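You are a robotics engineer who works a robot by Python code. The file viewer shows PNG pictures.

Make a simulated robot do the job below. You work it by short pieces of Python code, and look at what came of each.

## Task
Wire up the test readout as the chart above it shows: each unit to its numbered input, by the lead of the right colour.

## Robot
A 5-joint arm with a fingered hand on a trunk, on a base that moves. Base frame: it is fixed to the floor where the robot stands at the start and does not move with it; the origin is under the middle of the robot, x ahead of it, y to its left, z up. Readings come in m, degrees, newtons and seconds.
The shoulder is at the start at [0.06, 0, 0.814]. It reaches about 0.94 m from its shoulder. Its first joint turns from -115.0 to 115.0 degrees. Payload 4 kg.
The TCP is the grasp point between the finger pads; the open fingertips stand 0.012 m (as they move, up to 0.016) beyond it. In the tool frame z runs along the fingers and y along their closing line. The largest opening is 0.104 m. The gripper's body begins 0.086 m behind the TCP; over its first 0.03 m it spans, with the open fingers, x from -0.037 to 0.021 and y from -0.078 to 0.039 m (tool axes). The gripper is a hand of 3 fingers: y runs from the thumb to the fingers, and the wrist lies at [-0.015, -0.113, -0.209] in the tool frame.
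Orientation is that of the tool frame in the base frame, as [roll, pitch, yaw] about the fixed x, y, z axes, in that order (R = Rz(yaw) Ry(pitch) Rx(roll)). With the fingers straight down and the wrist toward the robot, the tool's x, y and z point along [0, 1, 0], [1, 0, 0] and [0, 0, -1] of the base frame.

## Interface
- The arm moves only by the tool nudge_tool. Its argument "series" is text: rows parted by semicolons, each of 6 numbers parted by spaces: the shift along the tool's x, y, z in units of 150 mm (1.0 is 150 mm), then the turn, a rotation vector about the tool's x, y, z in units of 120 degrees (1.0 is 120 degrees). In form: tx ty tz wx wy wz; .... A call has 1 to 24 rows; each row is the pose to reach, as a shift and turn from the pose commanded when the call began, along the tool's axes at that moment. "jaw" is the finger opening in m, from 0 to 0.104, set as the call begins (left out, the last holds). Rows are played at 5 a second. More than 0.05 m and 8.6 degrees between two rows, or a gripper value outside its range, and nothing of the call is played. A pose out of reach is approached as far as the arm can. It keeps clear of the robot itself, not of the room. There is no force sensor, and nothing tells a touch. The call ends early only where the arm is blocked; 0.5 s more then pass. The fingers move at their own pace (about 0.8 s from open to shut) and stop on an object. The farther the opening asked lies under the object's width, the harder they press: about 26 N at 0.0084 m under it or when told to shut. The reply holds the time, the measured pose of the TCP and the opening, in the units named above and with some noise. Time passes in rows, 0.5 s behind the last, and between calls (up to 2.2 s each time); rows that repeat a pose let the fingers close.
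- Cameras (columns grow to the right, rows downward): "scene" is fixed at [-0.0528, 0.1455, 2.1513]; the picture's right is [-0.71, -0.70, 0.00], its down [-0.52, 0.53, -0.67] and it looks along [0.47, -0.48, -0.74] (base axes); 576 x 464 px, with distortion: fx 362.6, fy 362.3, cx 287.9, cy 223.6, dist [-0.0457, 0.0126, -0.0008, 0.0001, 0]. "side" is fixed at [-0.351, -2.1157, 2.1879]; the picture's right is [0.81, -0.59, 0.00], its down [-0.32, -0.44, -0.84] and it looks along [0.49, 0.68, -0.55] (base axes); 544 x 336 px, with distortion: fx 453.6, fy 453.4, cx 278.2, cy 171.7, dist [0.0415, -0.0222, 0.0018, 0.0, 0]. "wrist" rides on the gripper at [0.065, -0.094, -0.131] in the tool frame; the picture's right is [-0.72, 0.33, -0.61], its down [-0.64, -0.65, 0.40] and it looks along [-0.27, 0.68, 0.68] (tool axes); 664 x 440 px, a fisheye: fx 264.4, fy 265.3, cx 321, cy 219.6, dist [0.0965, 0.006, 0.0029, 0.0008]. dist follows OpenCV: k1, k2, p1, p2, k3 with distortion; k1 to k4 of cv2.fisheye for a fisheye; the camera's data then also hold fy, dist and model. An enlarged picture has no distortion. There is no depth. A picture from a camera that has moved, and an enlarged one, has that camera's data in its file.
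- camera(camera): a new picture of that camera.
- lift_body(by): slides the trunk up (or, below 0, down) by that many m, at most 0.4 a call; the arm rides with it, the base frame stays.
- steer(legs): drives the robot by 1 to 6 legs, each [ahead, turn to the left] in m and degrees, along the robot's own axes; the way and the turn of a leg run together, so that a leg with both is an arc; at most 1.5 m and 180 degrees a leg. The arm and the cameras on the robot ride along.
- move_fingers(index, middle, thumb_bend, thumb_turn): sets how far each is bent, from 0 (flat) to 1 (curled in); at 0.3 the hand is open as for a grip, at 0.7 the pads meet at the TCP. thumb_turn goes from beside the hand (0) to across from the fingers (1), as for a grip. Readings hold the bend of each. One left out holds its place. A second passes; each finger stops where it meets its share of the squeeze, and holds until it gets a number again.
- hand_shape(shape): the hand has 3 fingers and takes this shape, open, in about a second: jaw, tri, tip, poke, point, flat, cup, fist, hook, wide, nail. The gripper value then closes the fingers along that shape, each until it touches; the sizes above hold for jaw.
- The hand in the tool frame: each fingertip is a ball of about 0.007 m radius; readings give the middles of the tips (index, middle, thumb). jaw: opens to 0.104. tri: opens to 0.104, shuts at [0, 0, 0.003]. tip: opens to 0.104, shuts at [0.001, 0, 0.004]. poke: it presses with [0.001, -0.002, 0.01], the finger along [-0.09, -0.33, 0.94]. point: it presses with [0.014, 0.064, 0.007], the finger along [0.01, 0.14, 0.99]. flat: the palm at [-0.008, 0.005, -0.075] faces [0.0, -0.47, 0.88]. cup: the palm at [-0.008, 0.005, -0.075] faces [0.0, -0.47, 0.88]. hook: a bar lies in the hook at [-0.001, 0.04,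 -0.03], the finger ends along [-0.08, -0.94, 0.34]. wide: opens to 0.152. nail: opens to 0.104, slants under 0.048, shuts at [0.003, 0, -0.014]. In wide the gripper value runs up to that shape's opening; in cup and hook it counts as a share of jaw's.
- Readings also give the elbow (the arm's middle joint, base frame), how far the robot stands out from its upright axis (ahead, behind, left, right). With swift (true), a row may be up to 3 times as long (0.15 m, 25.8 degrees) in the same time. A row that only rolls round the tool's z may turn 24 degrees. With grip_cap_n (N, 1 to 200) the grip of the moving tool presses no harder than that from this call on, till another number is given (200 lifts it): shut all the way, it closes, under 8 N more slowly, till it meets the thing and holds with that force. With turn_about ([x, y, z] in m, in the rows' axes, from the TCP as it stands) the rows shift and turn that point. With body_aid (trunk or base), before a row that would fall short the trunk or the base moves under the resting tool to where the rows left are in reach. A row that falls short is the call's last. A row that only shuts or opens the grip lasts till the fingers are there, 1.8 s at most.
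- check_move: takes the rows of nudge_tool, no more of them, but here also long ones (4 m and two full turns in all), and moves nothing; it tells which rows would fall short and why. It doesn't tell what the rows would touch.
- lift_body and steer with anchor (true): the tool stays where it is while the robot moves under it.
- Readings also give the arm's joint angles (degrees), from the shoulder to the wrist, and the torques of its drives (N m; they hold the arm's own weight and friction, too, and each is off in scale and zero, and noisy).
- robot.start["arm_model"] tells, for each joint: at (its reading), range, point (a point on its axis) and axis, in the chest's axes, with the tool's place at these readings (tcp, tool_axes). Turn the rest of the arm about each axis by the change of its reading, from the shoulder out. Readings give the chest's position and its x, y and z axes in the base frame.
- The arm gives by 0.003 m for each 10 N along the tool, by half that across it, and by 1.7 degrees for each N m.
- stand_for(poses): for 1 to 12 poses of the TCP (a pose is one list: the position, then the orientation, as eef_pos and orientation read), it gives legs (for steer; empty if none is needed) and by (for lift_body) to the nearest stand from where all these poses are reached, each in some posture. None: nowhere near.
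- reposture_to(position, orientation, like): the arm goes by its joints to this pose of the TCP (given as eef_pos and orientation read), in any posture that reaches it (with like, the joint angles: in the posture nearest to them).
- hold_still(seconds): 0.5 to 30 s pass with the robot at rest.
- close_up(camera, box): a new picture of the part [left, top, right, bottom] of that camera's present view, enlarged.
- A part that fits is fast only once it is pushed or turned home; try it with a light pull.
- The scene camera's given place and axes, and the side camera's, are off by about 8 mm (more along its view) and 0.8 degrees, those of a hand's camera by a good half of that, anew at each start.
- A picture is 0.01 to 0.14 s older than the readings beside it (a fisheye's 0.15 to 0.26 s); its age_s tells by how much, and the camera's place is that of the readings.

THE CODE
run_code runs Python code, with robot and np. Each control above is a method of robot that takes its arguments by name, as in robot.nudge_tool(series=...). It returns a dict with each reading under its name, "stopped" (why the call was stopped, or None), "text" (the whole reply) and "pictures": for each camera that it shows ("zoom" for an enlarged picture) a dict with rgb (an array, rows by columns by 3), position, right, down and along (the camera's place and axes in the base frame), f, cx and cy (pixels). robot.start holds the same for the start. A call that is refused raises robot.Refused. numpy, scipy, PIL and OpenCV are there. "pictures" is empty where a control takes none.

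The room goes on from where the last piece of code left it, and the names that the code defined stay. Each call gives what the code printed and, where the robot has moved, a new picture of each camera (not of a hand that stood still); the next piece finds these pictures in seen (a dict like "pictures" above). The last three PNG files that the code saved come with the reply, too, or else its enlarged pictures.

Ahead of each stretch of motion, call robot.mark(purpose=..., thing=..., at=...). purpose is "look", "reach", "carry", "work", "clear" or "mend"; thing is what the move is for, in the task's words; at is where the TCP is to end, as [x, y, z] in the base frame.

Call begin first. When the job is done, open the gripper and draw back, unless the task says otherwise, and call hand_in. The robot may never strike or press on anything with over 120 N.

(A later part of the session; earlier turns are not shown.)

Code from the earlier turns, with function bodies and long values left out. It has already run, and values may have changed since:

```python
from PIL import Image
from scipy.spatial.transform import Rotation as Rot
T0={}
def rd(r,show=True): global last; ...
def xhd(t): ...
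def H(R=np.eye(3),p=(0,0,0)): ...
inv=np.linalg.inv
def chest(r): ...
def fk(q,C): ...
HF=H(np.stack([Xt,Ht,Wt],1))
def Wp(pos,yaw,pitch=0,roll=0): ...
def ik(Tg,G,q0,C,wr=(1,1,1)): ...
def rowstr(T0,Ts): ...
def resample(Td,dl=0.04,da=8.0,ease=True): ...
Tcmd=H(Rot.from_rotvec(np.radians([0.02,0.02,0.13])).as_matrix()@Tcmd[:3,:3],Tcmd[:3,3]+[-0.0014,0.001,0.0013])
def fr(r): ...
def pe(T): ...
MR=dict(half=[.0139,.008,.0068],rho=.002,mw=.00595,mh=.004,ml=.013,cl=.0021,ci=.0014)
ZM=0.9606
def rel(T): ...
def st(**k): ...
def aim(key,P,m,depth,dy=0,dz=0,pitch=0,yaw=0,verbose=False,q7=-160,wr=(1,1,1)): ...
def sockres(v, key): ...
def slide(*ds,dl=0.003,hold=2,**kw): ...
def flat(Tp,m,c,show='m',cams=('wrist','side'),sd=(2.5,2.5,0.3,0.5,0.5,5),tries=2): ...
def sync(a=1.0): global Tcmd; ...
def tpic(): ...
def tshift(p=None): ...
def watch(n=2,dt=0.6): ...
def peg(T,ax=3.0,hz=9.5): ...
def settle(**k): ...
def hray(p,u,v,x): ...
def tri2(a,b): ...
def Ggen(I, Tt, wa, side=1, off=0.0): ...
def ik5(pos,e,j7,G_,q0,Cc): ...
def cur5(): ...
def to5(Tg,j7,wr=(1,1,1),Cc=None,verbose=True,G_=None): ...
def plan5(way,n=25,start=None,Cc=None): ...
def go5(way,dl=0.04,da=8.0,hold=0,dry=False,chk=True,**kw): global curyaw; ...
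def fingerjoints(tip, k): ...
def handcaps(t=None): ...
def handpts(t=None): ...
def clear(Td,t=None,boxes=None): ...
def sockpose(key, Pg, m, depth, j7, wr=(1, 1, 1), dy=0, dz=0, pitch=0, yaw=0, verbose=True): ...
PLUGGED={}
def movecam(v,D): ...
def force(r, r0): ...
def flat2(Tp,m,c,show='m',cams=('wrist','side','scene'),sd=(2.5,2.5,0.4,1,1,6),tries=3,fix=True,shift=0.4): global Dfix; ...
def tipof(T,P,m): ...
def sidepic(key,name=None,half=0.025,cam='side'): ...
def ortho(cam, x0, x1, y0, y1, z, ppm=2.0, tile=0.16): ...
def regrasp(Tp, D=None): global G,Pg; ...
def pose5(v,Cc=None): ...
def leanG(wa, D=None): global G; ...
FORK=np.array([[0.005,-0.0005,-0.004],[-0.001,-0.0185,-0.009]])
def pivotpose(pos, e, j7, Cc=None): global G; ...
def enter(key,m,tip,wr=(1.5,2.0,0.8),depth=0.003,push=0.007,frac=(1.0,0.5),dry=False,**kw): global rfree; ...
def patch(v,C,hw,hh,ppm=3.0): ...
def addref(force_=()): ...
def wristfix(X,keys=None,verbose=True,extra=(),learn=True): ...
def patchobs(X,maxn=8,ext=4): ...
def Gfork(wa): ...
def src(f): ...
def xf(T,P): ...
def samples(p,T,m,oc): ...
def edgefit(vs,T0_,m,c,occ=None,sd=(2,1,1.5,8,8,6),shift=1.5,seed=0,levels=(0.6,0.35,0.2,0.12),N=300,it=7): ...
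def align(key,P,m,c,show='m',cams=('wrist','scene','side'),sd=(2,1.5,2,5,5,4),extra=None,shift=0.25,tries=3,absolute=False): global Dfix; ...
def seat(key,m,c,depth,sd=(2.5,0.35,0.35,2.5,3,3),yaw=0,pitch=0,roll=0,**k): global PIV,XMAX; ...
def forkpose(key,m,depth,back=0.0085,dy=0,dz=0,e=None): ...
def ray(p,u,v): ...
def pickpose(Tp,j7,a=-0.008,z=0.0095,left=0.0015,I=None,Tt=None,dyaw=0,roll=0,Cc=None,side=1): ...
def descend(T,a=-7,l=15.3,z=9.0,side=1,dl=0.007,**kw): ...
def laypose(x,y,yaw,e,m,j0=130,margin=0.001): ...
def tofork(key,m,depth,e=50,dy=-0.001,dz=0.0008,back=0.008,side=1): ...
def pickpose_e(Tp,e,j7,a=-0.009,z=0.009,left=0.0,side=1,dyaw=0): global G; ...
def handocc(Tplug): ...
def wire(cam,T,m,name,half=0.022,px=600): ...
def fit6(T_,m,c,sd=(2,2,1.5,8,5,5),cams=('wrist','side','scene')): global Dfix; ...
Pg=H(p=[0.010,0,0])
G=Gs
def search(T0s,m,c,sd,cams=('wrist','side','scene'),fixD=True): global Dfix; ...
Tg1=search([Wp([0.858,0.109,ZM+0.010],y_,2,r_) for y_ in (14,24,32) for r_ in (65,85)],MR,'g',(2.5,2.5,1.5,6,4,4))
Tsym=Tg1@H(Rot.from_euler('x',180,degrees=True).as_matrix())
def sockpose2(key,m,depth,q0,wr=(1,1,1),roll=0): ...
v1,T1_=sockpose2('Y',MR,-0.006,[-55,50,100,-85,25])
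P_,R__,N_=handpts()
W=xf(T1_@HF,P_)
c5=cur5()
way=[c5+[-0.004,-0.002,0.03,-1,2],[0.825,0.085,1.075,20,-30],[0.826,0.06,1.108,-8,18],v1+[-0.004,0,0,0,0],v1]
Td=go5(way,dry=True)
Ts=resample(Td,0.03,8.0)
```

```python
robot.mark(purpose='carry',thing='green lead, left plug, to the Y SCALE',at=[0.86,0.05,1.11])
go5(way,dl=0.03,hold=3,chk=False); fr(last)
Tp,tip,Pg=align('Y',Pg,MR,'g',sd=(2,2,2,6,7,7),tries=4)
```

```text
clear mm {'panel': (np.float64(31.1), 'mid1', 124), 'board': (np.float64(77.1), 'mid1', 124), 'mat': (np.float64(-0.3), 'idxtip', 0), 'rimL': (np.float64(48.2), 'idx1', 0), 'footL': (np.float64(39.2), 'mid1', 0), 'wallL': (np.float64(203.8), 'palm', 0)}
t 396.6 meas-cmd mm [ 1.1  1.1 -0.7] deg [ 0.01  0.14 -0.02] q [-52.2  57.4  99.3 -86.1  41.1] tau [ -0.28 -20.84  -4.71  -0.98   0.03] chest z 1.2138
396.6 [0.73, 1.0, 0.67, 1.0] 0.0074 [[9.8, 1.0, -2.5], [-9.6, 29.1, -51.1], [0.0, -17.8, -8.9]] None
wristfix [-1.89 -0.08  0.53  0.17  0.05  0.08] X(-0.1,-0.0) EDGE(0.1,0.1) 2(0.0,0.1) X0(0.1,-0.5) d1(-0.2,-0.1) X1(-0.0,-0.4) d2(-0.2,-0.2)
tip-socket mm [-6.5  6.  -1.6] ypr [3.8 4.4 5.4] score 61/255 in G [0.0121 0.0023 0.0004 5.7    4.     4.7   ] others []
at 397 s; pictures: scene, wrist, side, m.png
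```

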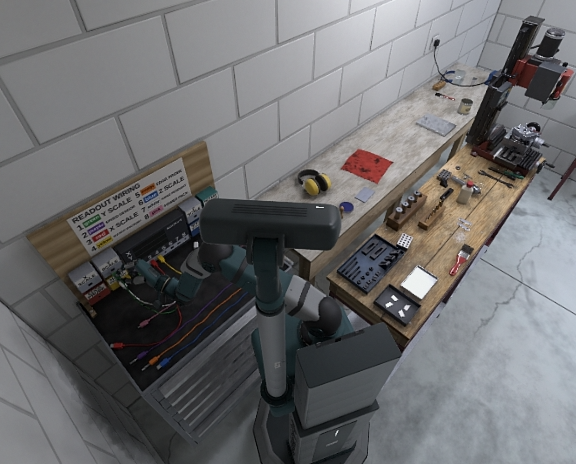

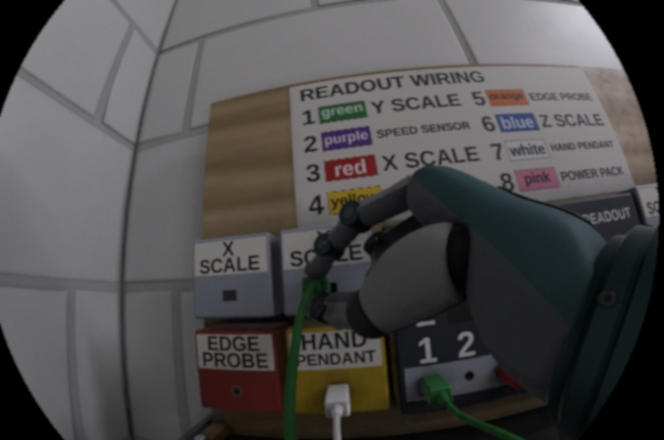

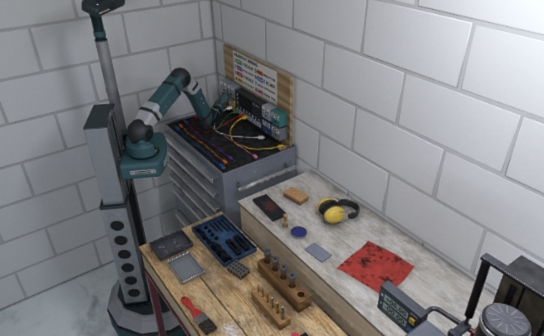

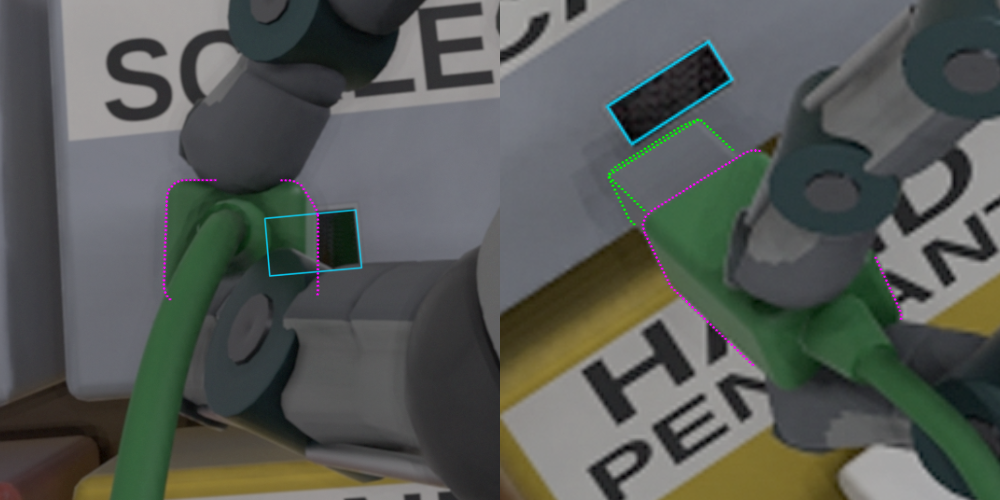

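```python
enter('Y',MR,tip,depth=-0.002,push=0,wr=(2,2,0.6))
Tp,tip,Pg=align('Y',Pg,MR,'g',sd=(1.5,1.5,1.5,3,3,3),tries=4)
```

```text
cmd-true [ 0.8 -1.   0.3] e,j7 [-19.4  36.9] entry ypr [1.8 2.8 1.6] shift mm 1.2 -1.0 clear at end (np.float64(28.7), 'mid1', 0)
t 397.7 meas-cmd mm [ 0.7  0.8 -1.9] deg [-0.08  0.1  -0.11] q [-51.8  57.1  99.2 -85.7  36.9] tau [ -0.38 -19.95  -4.87  -1.03   0.11] chest z 1.2138
397.7 [0.73, 1.0, 0.67, 1.0] 0.0074 [[9.8, 1.0, -2.5], [-9.6, 29.1, -51.1], [0.0, -17.8, -8.9]] None
F [ 0.5 -0.1 -0.2]
wristfix [-1.79  0.87  0.42  0.08  0.07  0.17] X(-0.1,0.1) EDGE(0.1,0.2) 2(-0.0,0.2) Y1(0.2,-0.3) HAND0(-0.1,-0.3) X0(0.1,-0.4) d1(-0.2,-0.2) X1(0.1,-0.4) d2(-0.2,-0.3)
tip-socket mm [-1.4  0.5 -0.3] ypr [2.1 2.8 1.8] score 91/266 in G [0.013  0.002  0.0014 5.9    3.9    4.9   ] others []
at 398 s; pictures: scene, wrist, side, m.png
```

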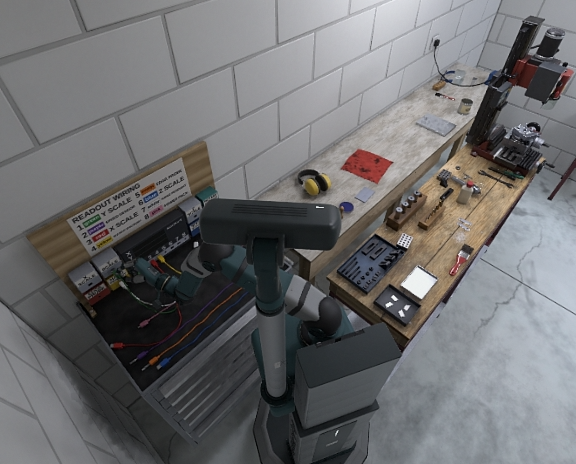

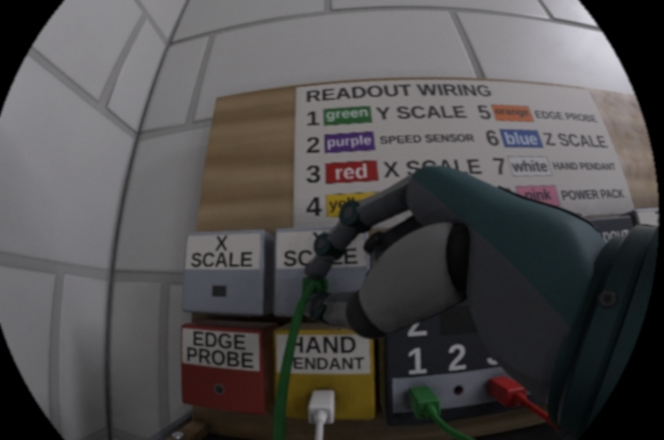

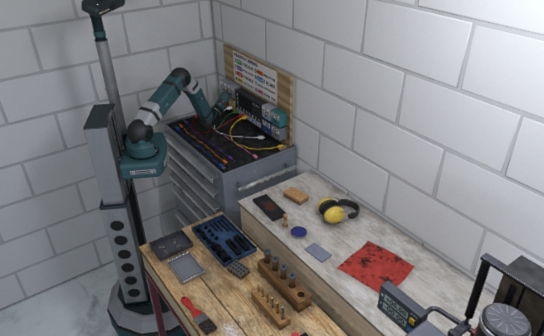

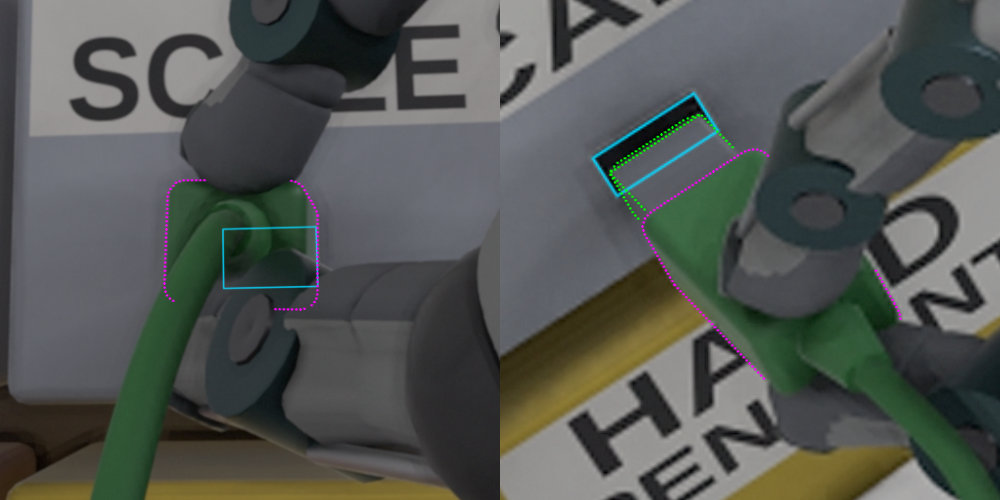

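```python
robot.mark(purpose='work',thing='green plug into the Y SCALE',at=[0.866,0.05,1.11])
rfree=last
slide([0.0045,-0.0003,0.0004],[0.003,0.001,-0.0014],[0.006,0,0],dl=0.0023,hold=1); fr(last); print(force(last,rfree))
Tp,tip,Pg=seat('Y',MR,'g',0.008)
```

```text
t 399.4 meas-cmd mm [-3.1  1.4 -0.2] deg [ 0.05  0.09 -0.26] q [-51.6  58.1  96.9 -84.2  37. ] tau [  1.59 -21.87  -6.96  -0.53  -0.05] chest z 1.2153
399.4 [0.73, 1.0, 0.67, 1.0] 0.0073 [[9.8, 1.0, -2.5], [-9.6, 29.1, -51.1], [0.0, -17.8, -8.9]] None
[-9.1 -1.6 -0. ]
wristfix [-0.85  1.11  0.47  0.15  0.08  0.23] X(-0.1,0.0) EDGE(0.1,0.3) 2(-0.0,0.2) Y1(0.2,-0.3) HAND0(-0.1,-0.3) X0(0.1,-0.5) d1(-0.3,-0.2) X1(0.1,-0.4) d2(-0.3,-0.2)
tip-socket mm [ 7.  -0.  -0.1] ypr [-0.8  1.6  0.6] score 45/173 in G [0.0107 0.0013 0.0002 3.     2.9    3.5   ] others []
 tips in plug frame [[-10.7, -1.3, 12.0], [-41.7, -51.6, 5.6], [-10.8, 2.0, -10.0]] (np.float64(18.5), 'mid1', 0)
at 399 s; pictures: scene, wrist, side, m.png
```

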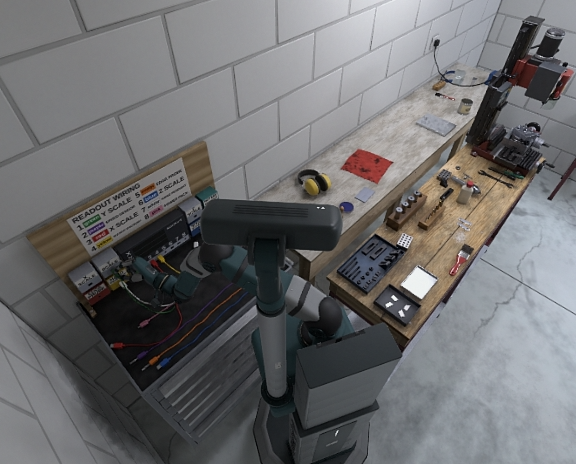

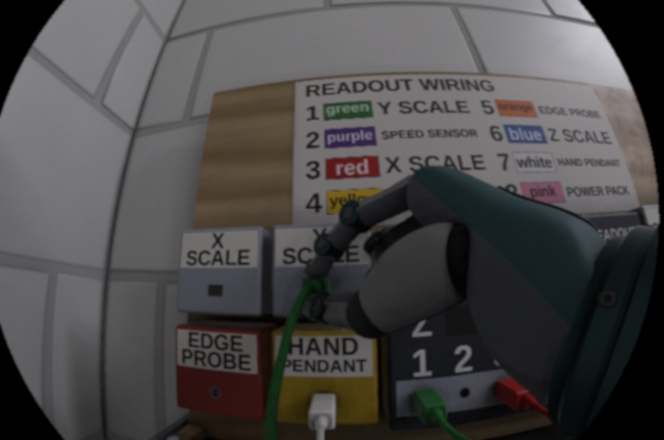

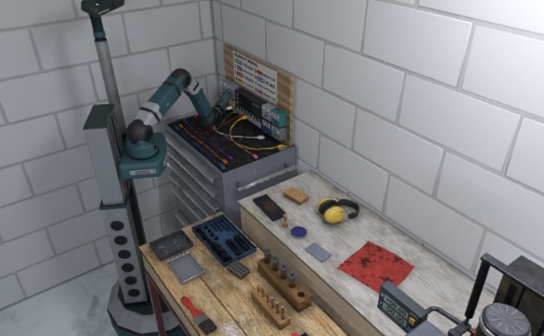

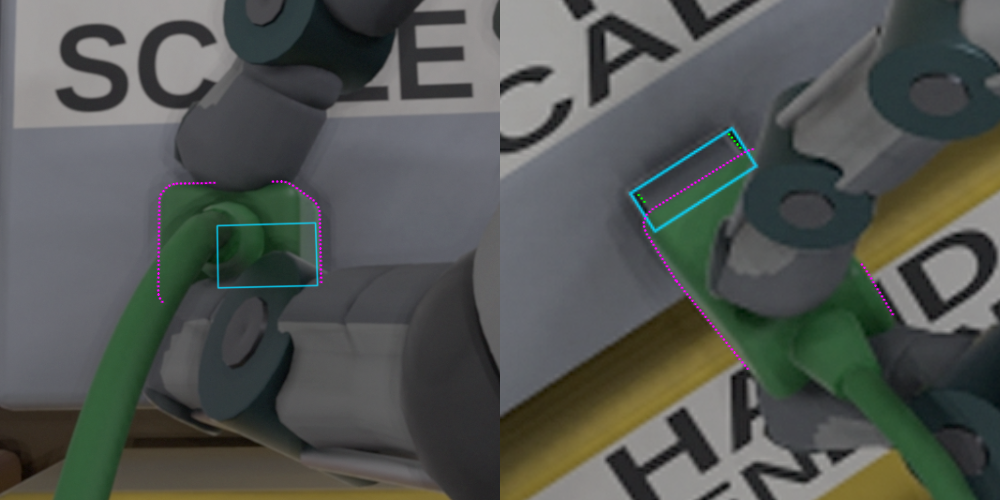

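```python
slide([0.002,-0.0005,-0.0008],[0.007,0,0],dl=0.0024,hold=1); fr(last); print(force(last,rfree))
Tp,tip,Pg=seat('Y',MR,'g',0.011)
```

```text
t 400.9 meas-cmd mm [-0.2  3.2 -0.6] deg [-0.05  0.22 -0.65] q [-51.3  59.   94.5 -82.8  37. ] tau [  1.76 -21.94  -6.12  -1.02   0.01] chest z 1.2141
400.9 [0.74, 1.0, 0.66, 1.0] 0.0045 [[9.8, 1.0, -2.5], [-9.6, 29.1, -51.1], [1.3, -17.1, -7.1]] None
[-4.9  0.9 -1. ]
wristfix [-1.22  0.2   0.98  0.16  0.04  0.15] X(-0.1,-0.0) EDGE(0.2,0.3) 2(-0.0,0.2) Y1(0.1,-0.3) HAND0(-0.1,-0.3) X0(0.1,-0.4) d1(-0.2,-0.2) X1(0.0,-0.4) d2(-0.2,-0.2)
tip-socket mm [10.  -0.1 -0.2] ypr [-1.3  1.4  1. ] score 40/176 in G [0.0022 0.0003 0.0009 3.     2.5    3.9   ] others []
 tips in plug frame [[-2.1, -0.8, 11.7], [-33.2, -51.0, 5.9], [-1.4, 3.5, -8.3]] (np.float64(6.8), 'mid1', 0)
at 401 s; pictures: scene, wrist, side, m.png
```

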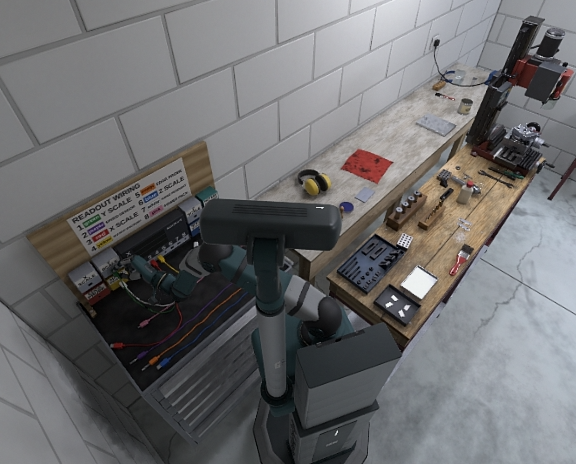

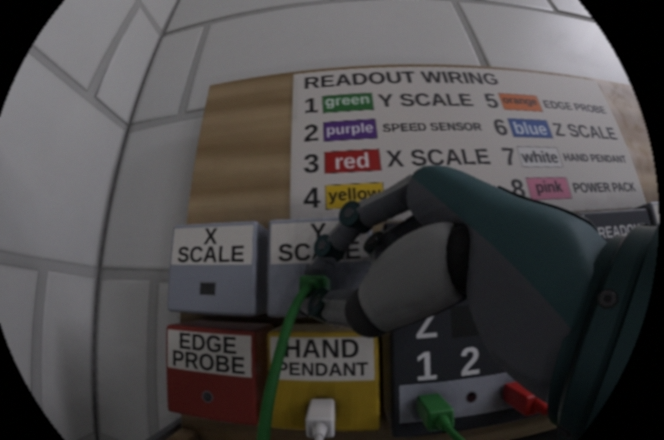

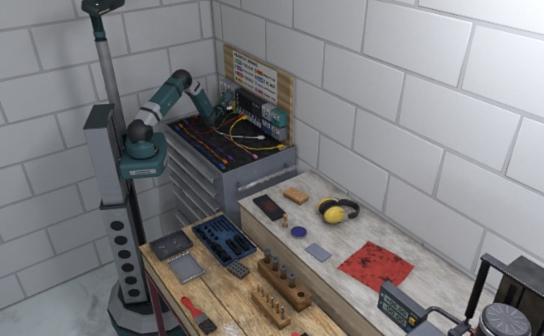

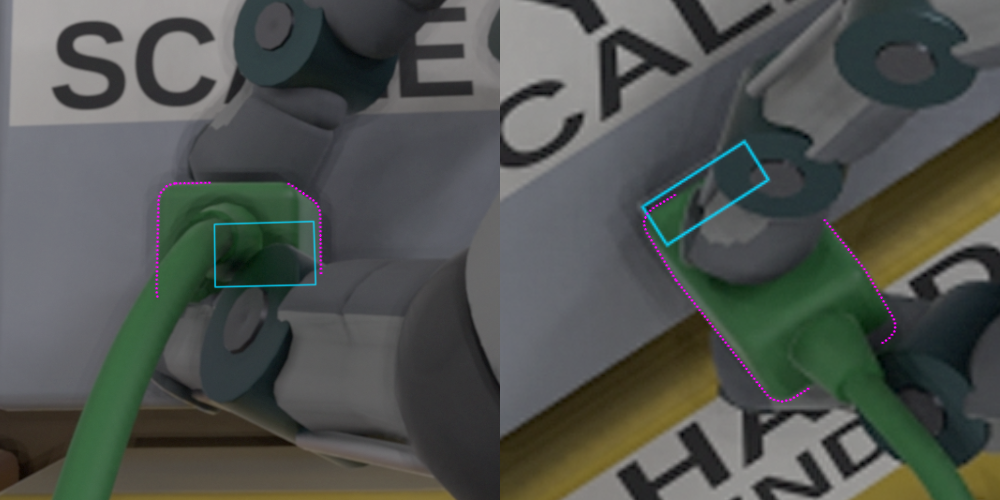

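```python
st(index=0.752,thumb_bend=0.45)
th=xhd(last['fingertips']); G=HF@H(p=(th[0]+th[2])/2)@H((inv(HF)@G)[:3,:3]); c5=cur5(); print(np.round(c5,4))
ax=T0['Y']+[0.010-0.013-0.0278,0,0]
vf=forkpose('Y',MR,0.010,back=0.0085,e=50,dy=-0.0008,dz=0.0003) if False else None
def forkpose(key,m,depth,back=0.0085,dy=0,dz=0,e=50,j0=None,level=0.5):
    c5=cur5(); rear=T0[key]+[depth-m['ml']-2*m['half'][0],0,0]
    if e is not None: c5[3]=e
    if j0 is not None: c5[4]=j0
    def tips(v): return xf(pose5(v)@HF,FORK)
    dj=min(range(-24,25,2),key=lambda d:(lambda t:(t[0,0]-t[1,0])**2+level*(t[0,2]-t[1,2])**2)(tips(c5+[0,0,0,0,d]))+(d*0.3e-4)**2)
    v=c5+[0,0,0,0,dj]
    for i in range(2): v[:3]+=rear+[-back,dy,dz]-tips(v).mean(0)
    print('fork tips from rear face',np.round((tips(v)-rear)*1000,1).tolist(),'j7',round(v[4]),clear([H(p=[back+0.001,0,0])@pose5(v)])['panel']); return v
vf=forkpose('Y',MR,0.010,back=0.0085,dy=-0.0008,dz=0.0003,j0=-48); print(np.round(vf,4))
way=[np.r_[ax[0]-0.006,ax[1],ax[2]-0.003,-17,33],np.r_[ax[0]-0.014,ax[1],ax[2]-0.001,18,-10],np.r_[ax[0]-0.014,ax[1]-0.002,ax[2],47,-45],vf]
Td=go5(way,dry=True)
Tpl=Wp(T0['Y']+[0.010-0.0269,0,0],0)
for T in Td[::8]+[Td[-1]]: print(np.round(xf(inv(Tpl)@T@HF,th[[0,2]])*1000).tolist())
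```

```text
401.9 [0.75, 1.0, 0.44, 1.0] 0.027 [[6.7, -1.3, -6.6], [-9.6, 29.1, -51.1], [-0.9, -37.9, -24.4]] None
    [  1.33 -16.16  -2.53   0.38  -0.19]
[  0.8664   0.0507   1.0984 -19.3676  37.1651]
fork tips from rear face [[-8.8, 9.0, 0.8], [-8.2, -10.6, -0.2]] j7 -48 (np.float64(10.1), 'mid1', 0)
[  0.8456   0.0381   1.1128  50.     -48.    ]
ok True worst mm 0.0 qmin [-58.  38.  73. -83. -48.] qmax [-51.  59. 104.  24.  37.] end [   0.8456    0.0381    1.1128    9.9      21.3    -104.8   ]
clear mm {'panel': (np.float64(6.7), 'mid1', 0), 'board': (np.float64(52.7), 'mid1', 0), 'mat': (np.float64(54.1), 'wrist', 0), 'rimL': (np.float64(170.7), 'thumbtip', 0), 'footL': (np.float64(140.3), 'thumbtip', 0), 'wallL': (np.float64(242.1), 'palm', 96)}
[[-2.0, -6.0, 7.0], [-14.0, 6.0, -31.0]]
[[-15.0, -4.0, 17.0], [-27.0, 4.0, -22.0]]
[[-17.0, -1.0, 18.0], [-30.0, 1.0, -22.0]]
[[-18.0, 2.0, 18.0], [-33.0, -2.0, -21.0]]
[[-19.0, 5.0, 17.0], [-35.0, -5.0, -20.0]]
[[-19.0, 8.0, 16.0], [-36.0, -8.0, -19.0]]
[[-19.0, 10.0, 14.0], [-37.0, -10.0, -17.0]]
[[-19.0, 13.0, 12.0], [-37.0, -13.0, -14.0]]
[[-19.0, 15.0, 10.0], [-37.0, -15.0, -12.0]]
[[-20.0, 17.0, 8.0], [-36.0, -17.0, -9.0]]
[[-21.0, 18.0, 5.0], [-35.0, -19.0, -7.0]]
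[[-22.0, 19.0, 3.0], [-34.0, -21.0, -4.0]]
[[-24.0, 18.0, 0.0], [-32.0, -23.0, -0.0]]
[[-26.0, 8.0, 2.0], [-32.0, -33.0, 3.0]]
at 402 s; pictures: scene, wrist, side
```

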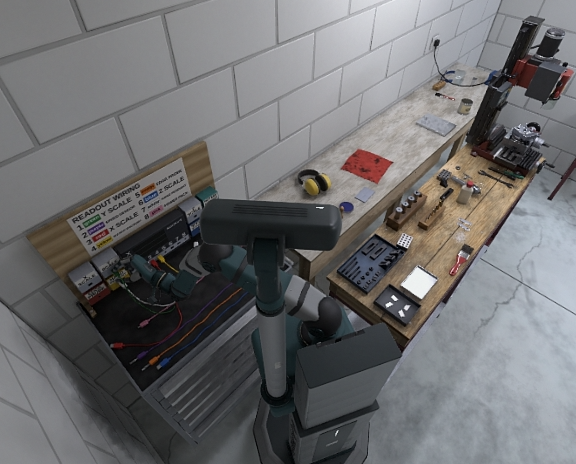

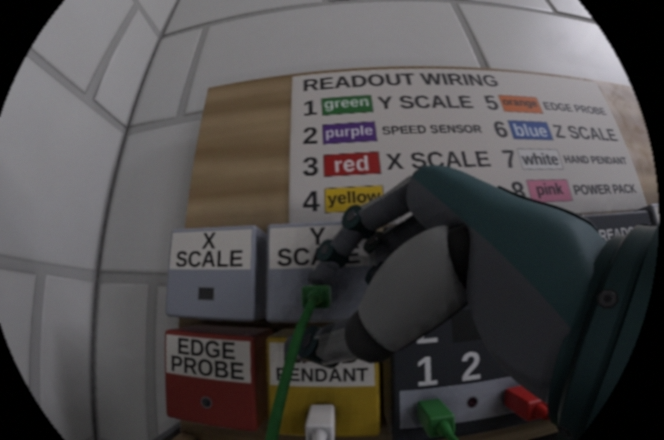

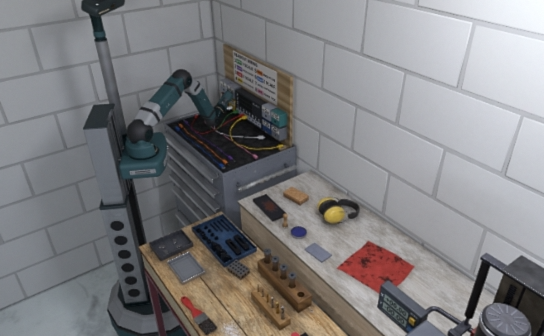

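```python
go5([c5+[-0.001,0,0.0065,0,0]]+way,dl=0.012,da=8.4,grip_cap_n=18)
st(index=0.76,thumb_bend=0.67); rfree=last
Tp,tip,Pg_=seat('Y',MR,'g',0.010,cams=('wrist','side'))
```

```text
clear mm {'panel': (np.float64(6.7), 'mid1', 0), 'board': (np.float64(52.7), 'mid1', 0), 'mat': (np.float64(54.1), 'wrist', 0), 'rimL': (np.float64(170.7), 'thumbtip', 0), 'footL': (np.float64(140.3), 'thumbtip', 0), 'wallL': (np.float64(242.0), 'palm', 120)}
t 405.5 meas-cmd mm [ 1.5  1.1 -0.7] deg [ 0.02 -0.15 -0.  ] q [-57.1  43.1  73.2  23.5 -48. ] tau [ -0.35 -20.79  -7.84  -0.67   0.12] chest z 1.2141
406.8 [0.75, 1.0, 0.7, 1.0] 0.0012 [[4.8, -0.4, -4.4], [-9.6, 29.1, -51.1], [0.2, -16.2, -6.1]] None
    [  0.62 -19.07  -7.77  -1.05   0.01]
wristfix [-1.38 -1.57 -0.17 -0.13  0.12 -0.15] EDGE(0.0,-0.0) 2(-0.0,0.1) HAND0(-0.0,0.0) xx(0.1,0.1) xz(0.0,-0.2) d1(-0.0,-0.1) d2(0.0,-0.3)
tip-socket mm [10.4 -0.2  0.1] ypr [-2.1 -2.6 -2. ] score 51/164 in G [  0.0337  -0.0104   0.0057 -20.3     17.5    101.7   ] others []
 tips in plug frame [[-26.4, 6.2, 4.5], [-36.0, 11.4, 60.5], [-24.5, -9.7, 0.6]] (np.float64(21.4), 'mid1', 0)
at 407 s; pictures: scene, wrist, side, m.png
```

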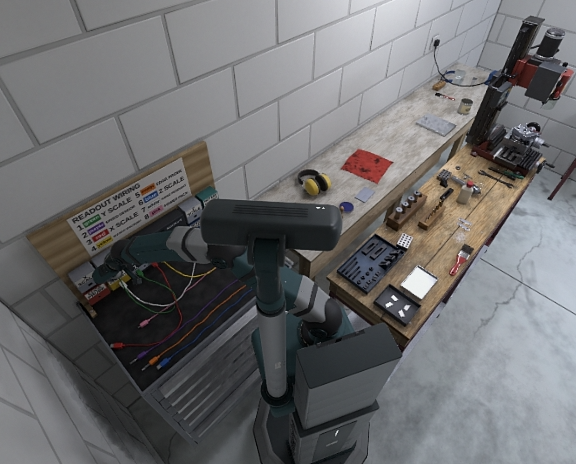

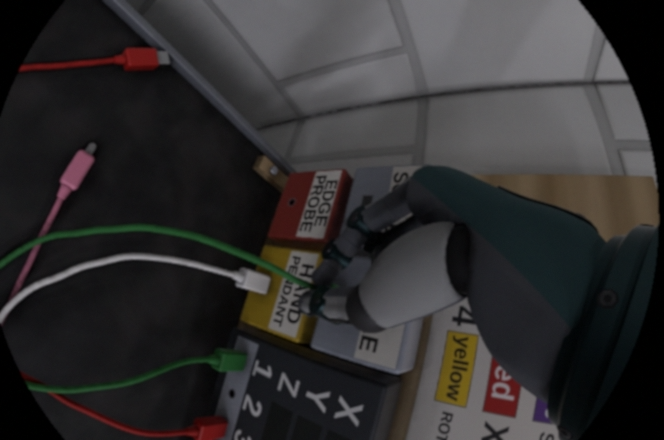

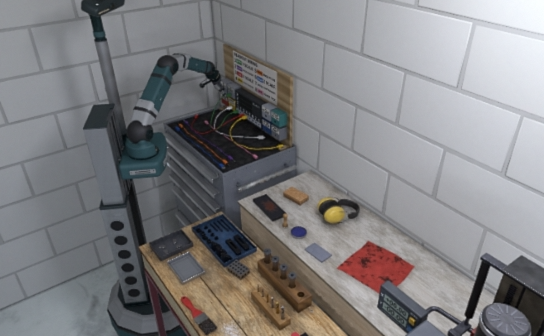

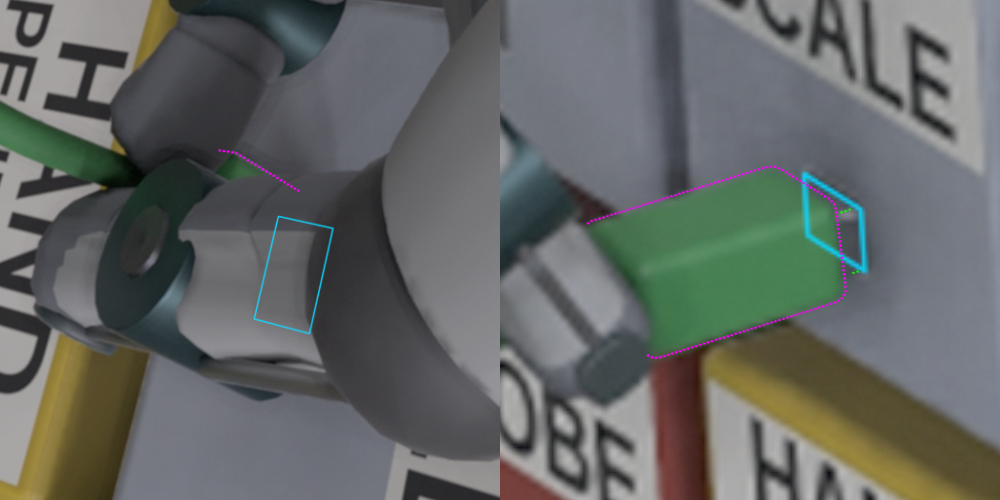

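```python
slide([0.005,0,-0.0005],[0.009,0,0],dl=0.003,hold=1); fr(last); print(force(last,rfree))
Tp,tip,Pg_=seat('Y',MR,'g',0.0125,cams=('wrist','side'))
```

```text
t 408.5 meas-cmd mm [-1.2 -1.9  1.7] deg [-0.23 -0.06 -0.44] q [-56.6  45.1  69.3  25.7 -48.3] tau [ -0.68 -18.36  -7.79  -1.91  -0.05] chest z 1.2146
408.5 [0.78, 1.0, 0.65, 1.0] 0.0004 [[5.3, -2.2, -13.8], [-9.6, 29.1, -51.1], [-0.5, -17.1, -8.2]] None
[-4.3 -3.9  2.8]
wristfix [-1.29 -0.13 -0.19 -0.08  0.09 -0.08] X(0.2,-0.0) EDGE(-0.1,0.1) 2(0.0,0.1) HAND0(-0.1,-0.0) xx(-0.1,-0.1) xz(-0.1,-0.1) d1(-0.1,-0.1) X1(0.2,-0.1) d2(-0.0,-0.2)
tip-socket mm [13.2 -0.3  0.2] ypr [-2.1 -3.4 -1.1] score 33/133 in G [  0.0234  -0.0067   0.01   -21.3     17.3    102.5   ] others []
 tips in plug frame [[-19.9, 1.0, 11.1], [-23.3, 12.0, 60.7], [-13.4, -12.1, 2.6]] (np.float64(6.6), 'mid1', 0)
at 408 s; pictures: scene, wrist, side, m.png
```

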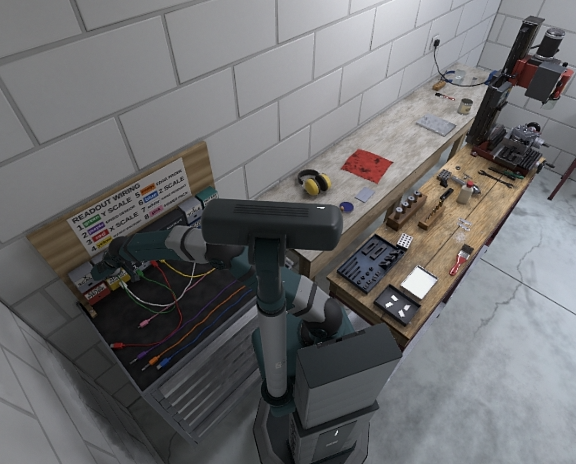

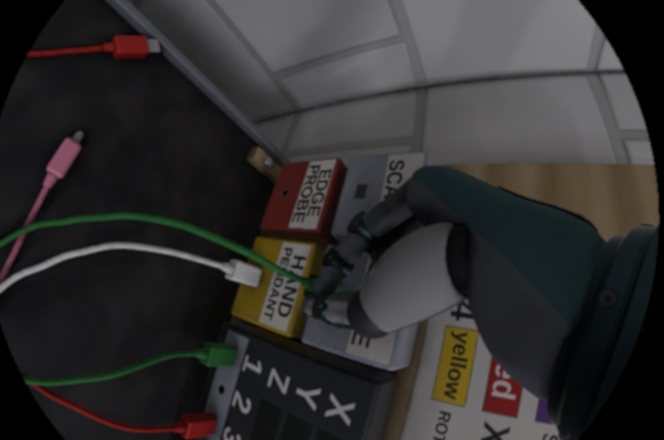

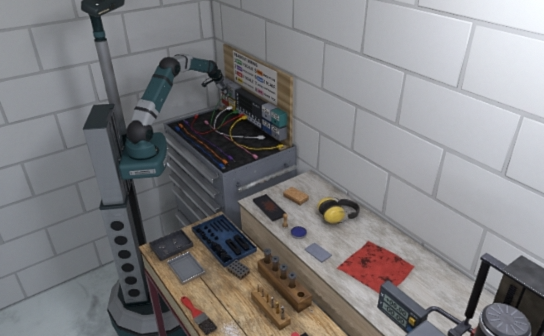

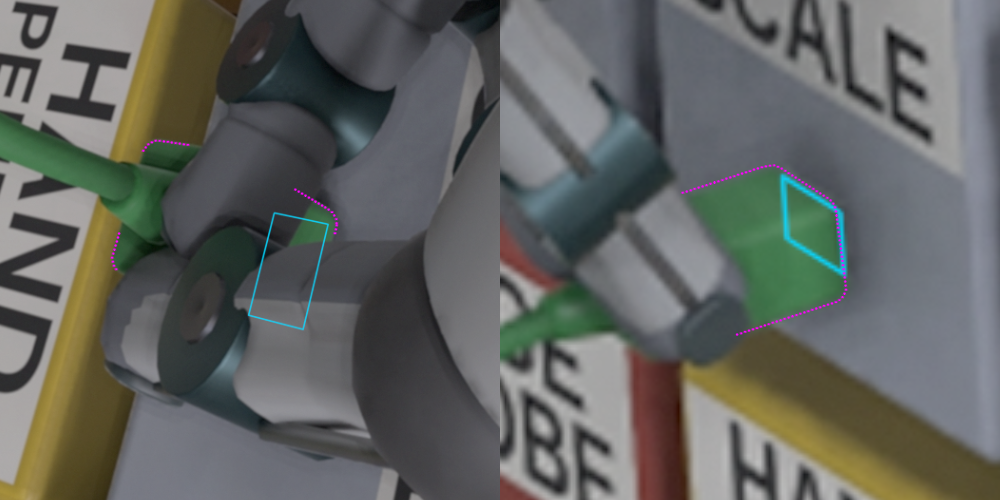

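```python
slide([-0.012,0.002,0],dl=0.005,hold=0)
st(index=0.752,thumb_bend=0.50)
vf=forkpose('Y',MR,0.013,back=0.0065,dy=0.0,dz=-0.0022); go5([vf],dl=0.005,chk=False)
st(index=0.76,thumb_bend=0.67); rfree=last
Tp,tip,Pg_=seat('Y',MR,'g',0.013,cams=('wrist','side'))
```

```text
t 409.6 meas-cmd mm [ 3.2 -3.4  1.1] deg [ 0.14 -0.09 -0.05] q [-57.   43.6  72.2  24.  -48. ] tau [ -5.53 -19.13  -6.41  -0.57   0.39] chest z 1.2139
410.9 [0.74, 1.0, 0.57, 1.0] 0.0193 [[6.2, -0.8, -4.1], [-9.6, 29.1, -51.1], [-3.6, -29.0, -19.1]] None
    [ -0.09 -21.01  -7.68  -0.57   0.07]
fork tips from rear face [[-6.8, 9.8, -1.7], [-6.2, -9.8, -2.7]] j7 -48 (np.float64(6.9), 'mid1', 0)
clear mm {'panel': (np.float64(14.4), 'mid1', 24), 'board': (np.float64(60.4), 'mid1', 24), 'mat': (np.float64(140.5), 'idxtip', 24), 'rimL': (np.float64(178.5), 'idx1', 24), 'footL': (np.float64(152.6), 'idx2', 24), 'wallL': (np.float64(246.9), 'palm', 0)}
t 411.6 meas-cmd mm [ 1.1  1.1 -0.7] deg [ 0.03 -0.13 -0.04] q [-57.   44.1  71.9  24.  -48.1] tau [  0.71 -20.86  -7.5   -0.81   0.01] chest z 1.2139
412.9 [0.75, 1.0, 0.7, 1.0] 0.0011 [[5.1, 0.2, -4.6], [-9.6, 29.1, -51.1], [-1.1, -15.1, -5.5]] None
    [ -0.14 -20.64  -8.71  -1.41  -0.01]
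wristfix [-2.4   0.29  0.09 -0.08  0.13 -0.11] EDGE(0.0,-0.0) 2(-0.0,0.2) HAND0(-0.0,-0.1) xx(0.1,0.0) xz(-0.0,-0.1) d1(-0.1,-0.2) d2(-0.1,-0.3)
tip-socket mm [12.8 -0.4  0.1] ypr [-3.4 -2.1 -1.1] score 41/141 in G [  0.0283  -0.0133   0.0041 -19.6     18.5    102.8   ] others []
 tips in plug frame [[-23.5, 8.1, -0.6], [-33.3, 13.4, 55.0], [-19.4, -7.6, -3.9]] (np.float64(14.2), 'mid1', 0)
at 413 s; pictures: scene, wrist, side, m.png
```

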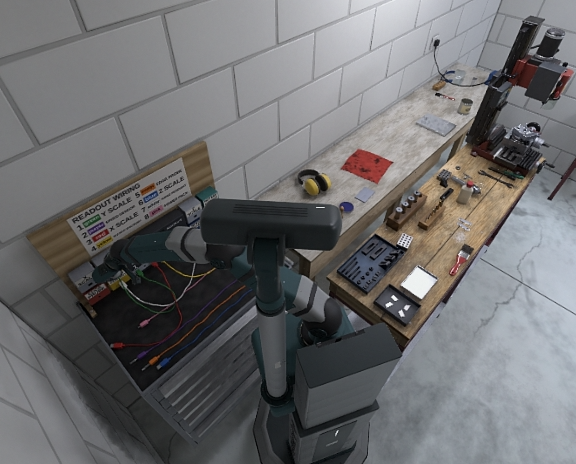

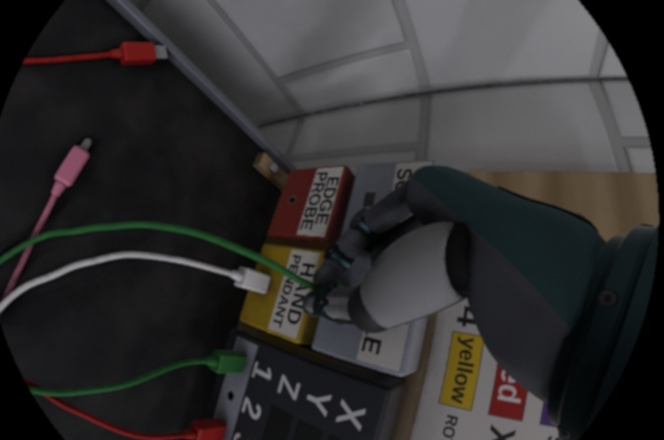

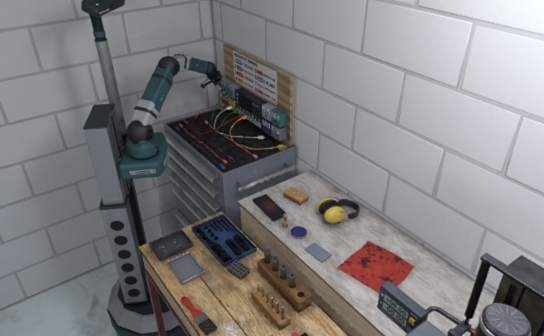

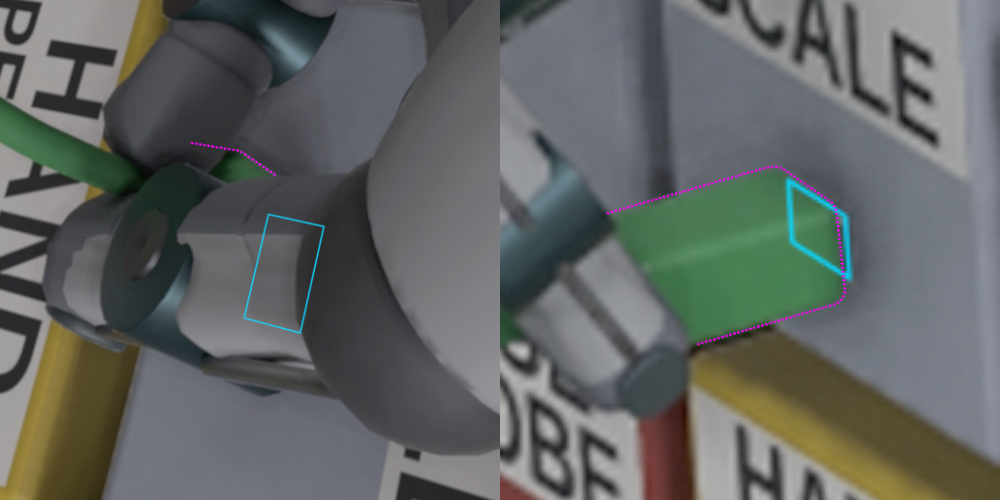

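```python
slide([0.003,-0.0015,0.001],[0.0055,0,0],dl=0.003,hold=1); fr(last); print(force(last,rfree))
Tp,tip,Pg_=seat('Y',MR,'g',0.013,cams=('wrist','side'))
```

```text
t 414.2 meas-cmd mm [-5.4  1.5 -1. ] deg [-0.19  0.06 -0.19] q [-56.7  45.   70.2  25.  -48.2] tau [  5.84 -23.71 -12.58  -3.97  -0.5 ] chest z 1.2139
414.2 [0.76, 1.0, 0.65, 1.0] 0.0014 [[4.6, -1.4, -5.9], [-9.6, 29.1, -51.1], [-0.1, -16.0, -7.5]] None
[-14.1   1.4  -1.3]
wristfix [-2.86  1.05 -0.78 -0.04  0.09 -0.08] X(0.2,-0.0) EDGE(-0.1,0.1) 2(0.0,0.2) HAND0(-0.1,-0.0) xx(-0.1,-0.2) xz(-0.1,-0.2) d1(-0.1,-0.2) X1(0.2,-0.2) d2(-0.0,-0.4)
tip-socket mm [13.9 -0.1 -0.1] ypr [-0.9 -0.3 -1.1] score 40/136 in G [  0.027   -0.0124   0.003  -18.6     15.5    103.2   ] others []
 tips in plug frame [[-22.3, 8.7, -0.6], [-33.0, 16.6, 54.1], [-20.5, -6.3, -3.8]] (np.float64(11.2), 'mid1', 0)
at 414 s; pictures: scene, wrist, side, m.png
```

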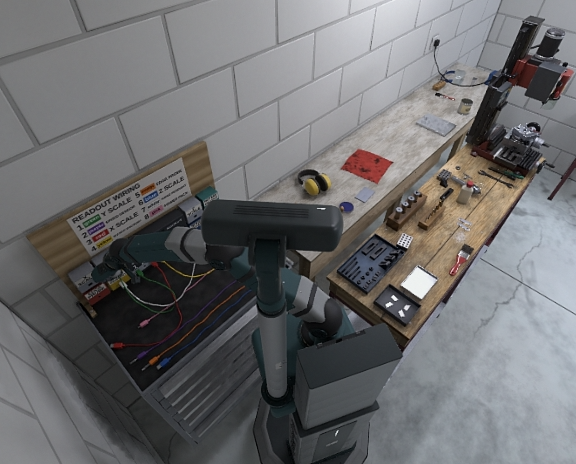

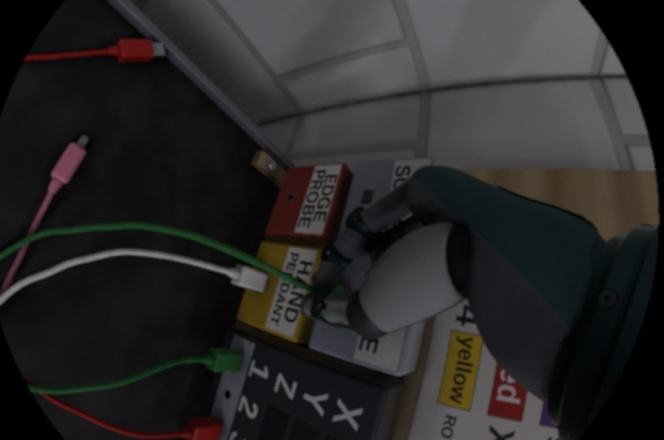

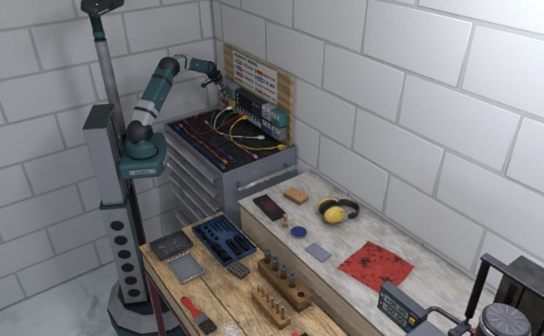

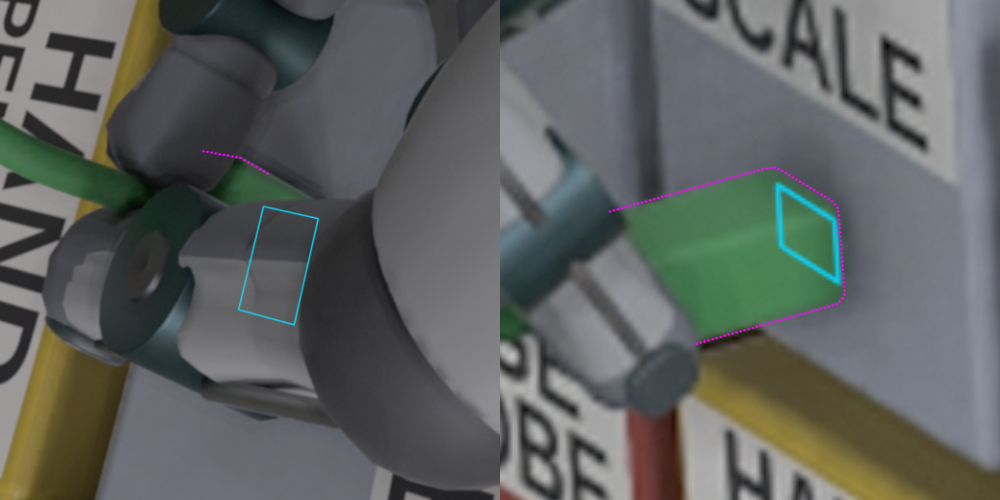

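```python
robot.mark(purpose='work',thing='light pull on the green plug in the Y SCALE',at=[0.845,0.04,1.111])
slide([-0.0115,0,0],dl=0.003,hold=0); fr(last); print(force(last,rfree))
Tp,tip,Pg_=seat('Y',MR,'g',0.013,cams=('side',),show=None)
st(index=0.752,thumb_bend=0.46)
Tp,tip,Pg_=seat('Y',MR,'g',0.013,cams=('wrist','side'))
PLUGGED['Y']='g'
im=ortho('side',0.5,0.95,-0.48,0.22,ZM+0.003,ppm=1.6); Image.fromarray(im).save('o1.png')
im=ortho('scene',0.5,0.95,-0.48,0.22,ZM+0.003,ppm=1.6); Image.fromarray(im).save('o2.png')
```

```text
t 415.5 meas-cmd mm [ 2.4 -1.2 -0. ] deg [-0.06 -0.1  -0.09] q [-56.9  43.6  72.7  23.6 -48.1] tau [ -2.58 -20.39  -6.81  -0.36   0.22] chest z 1.2146
415.5 [0.74, 1.0, 0.7, 1.0] 0.0012 [[5.8, -0.7, -2.7], [-9.6, 29.1, -51.1], [-0.9, -13.5, -5.0]] None
[ 6.3 -0.5 -0.1]
wristfix [-2.22  1.83 -0.06 -0.08  0.09 -0.1 ] X(0.2,-0.1) EDGE(-0.1,0.2) 2(-0.0,0.2) HAND0(-0.1,-0.0) xx(-0.1,-0.2) xz(0.0,-0.1) d1(-0.1,-0.1) X1(0.2,-0.2) d2(-0.0,-0.4)
tip-socket mm [13.4  0.1 -0.1] ypr [ 1.  -0.2 -1.3] score 40/124 in G [  0.0301  -0.012    0.0039 -18.8     13.7    102.9   ] others []
 tips in plug frame [[-23.6, 10.3, -1.8], [-35.2, 16.3, 55.7], [-20.9, -4.0, -2.6]] (np.float64(15.0), 'mid1', 0)
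417.5 [0.75, 1.0, 0.56, 1.0] 0.022 [[5.4, -0.4, -5.6], [-9.6, 29.1, -51.1], [-4.4, -33.0, -22.2]] None
    [ -0.48 -20.89  -7.5   -0.67   0.06]
wristfix [-1.96  1.22 -1.97  0.04  0.13 -0.07] EDGE(-0.0,-0.0) 2(-0.0,0.1) HAND0(0.1,-0.0) xx(0.1,-0.0) xz(0.0,0.0) d1(-0.1,-0.2) d2(-0.1,-0.1)
tip-socket mm [13.6  0.1  0. ] ypr [ 1.1 -1.  -0.6] score 58/196 in G [  0.0294  -0.0145   0.0015 -19.6     13.9    103.3   ] others []
 tips in plug frame [[-25.7, 11.1, -1.9], [-35.2, 18.3, 53.0], [-30.4, -26.4, 1.2]] (np.float64(15.9), 'mid1', 0)
at 417 s; pictures: scene, wrist, side, m.png, o1.png, o2.png
```

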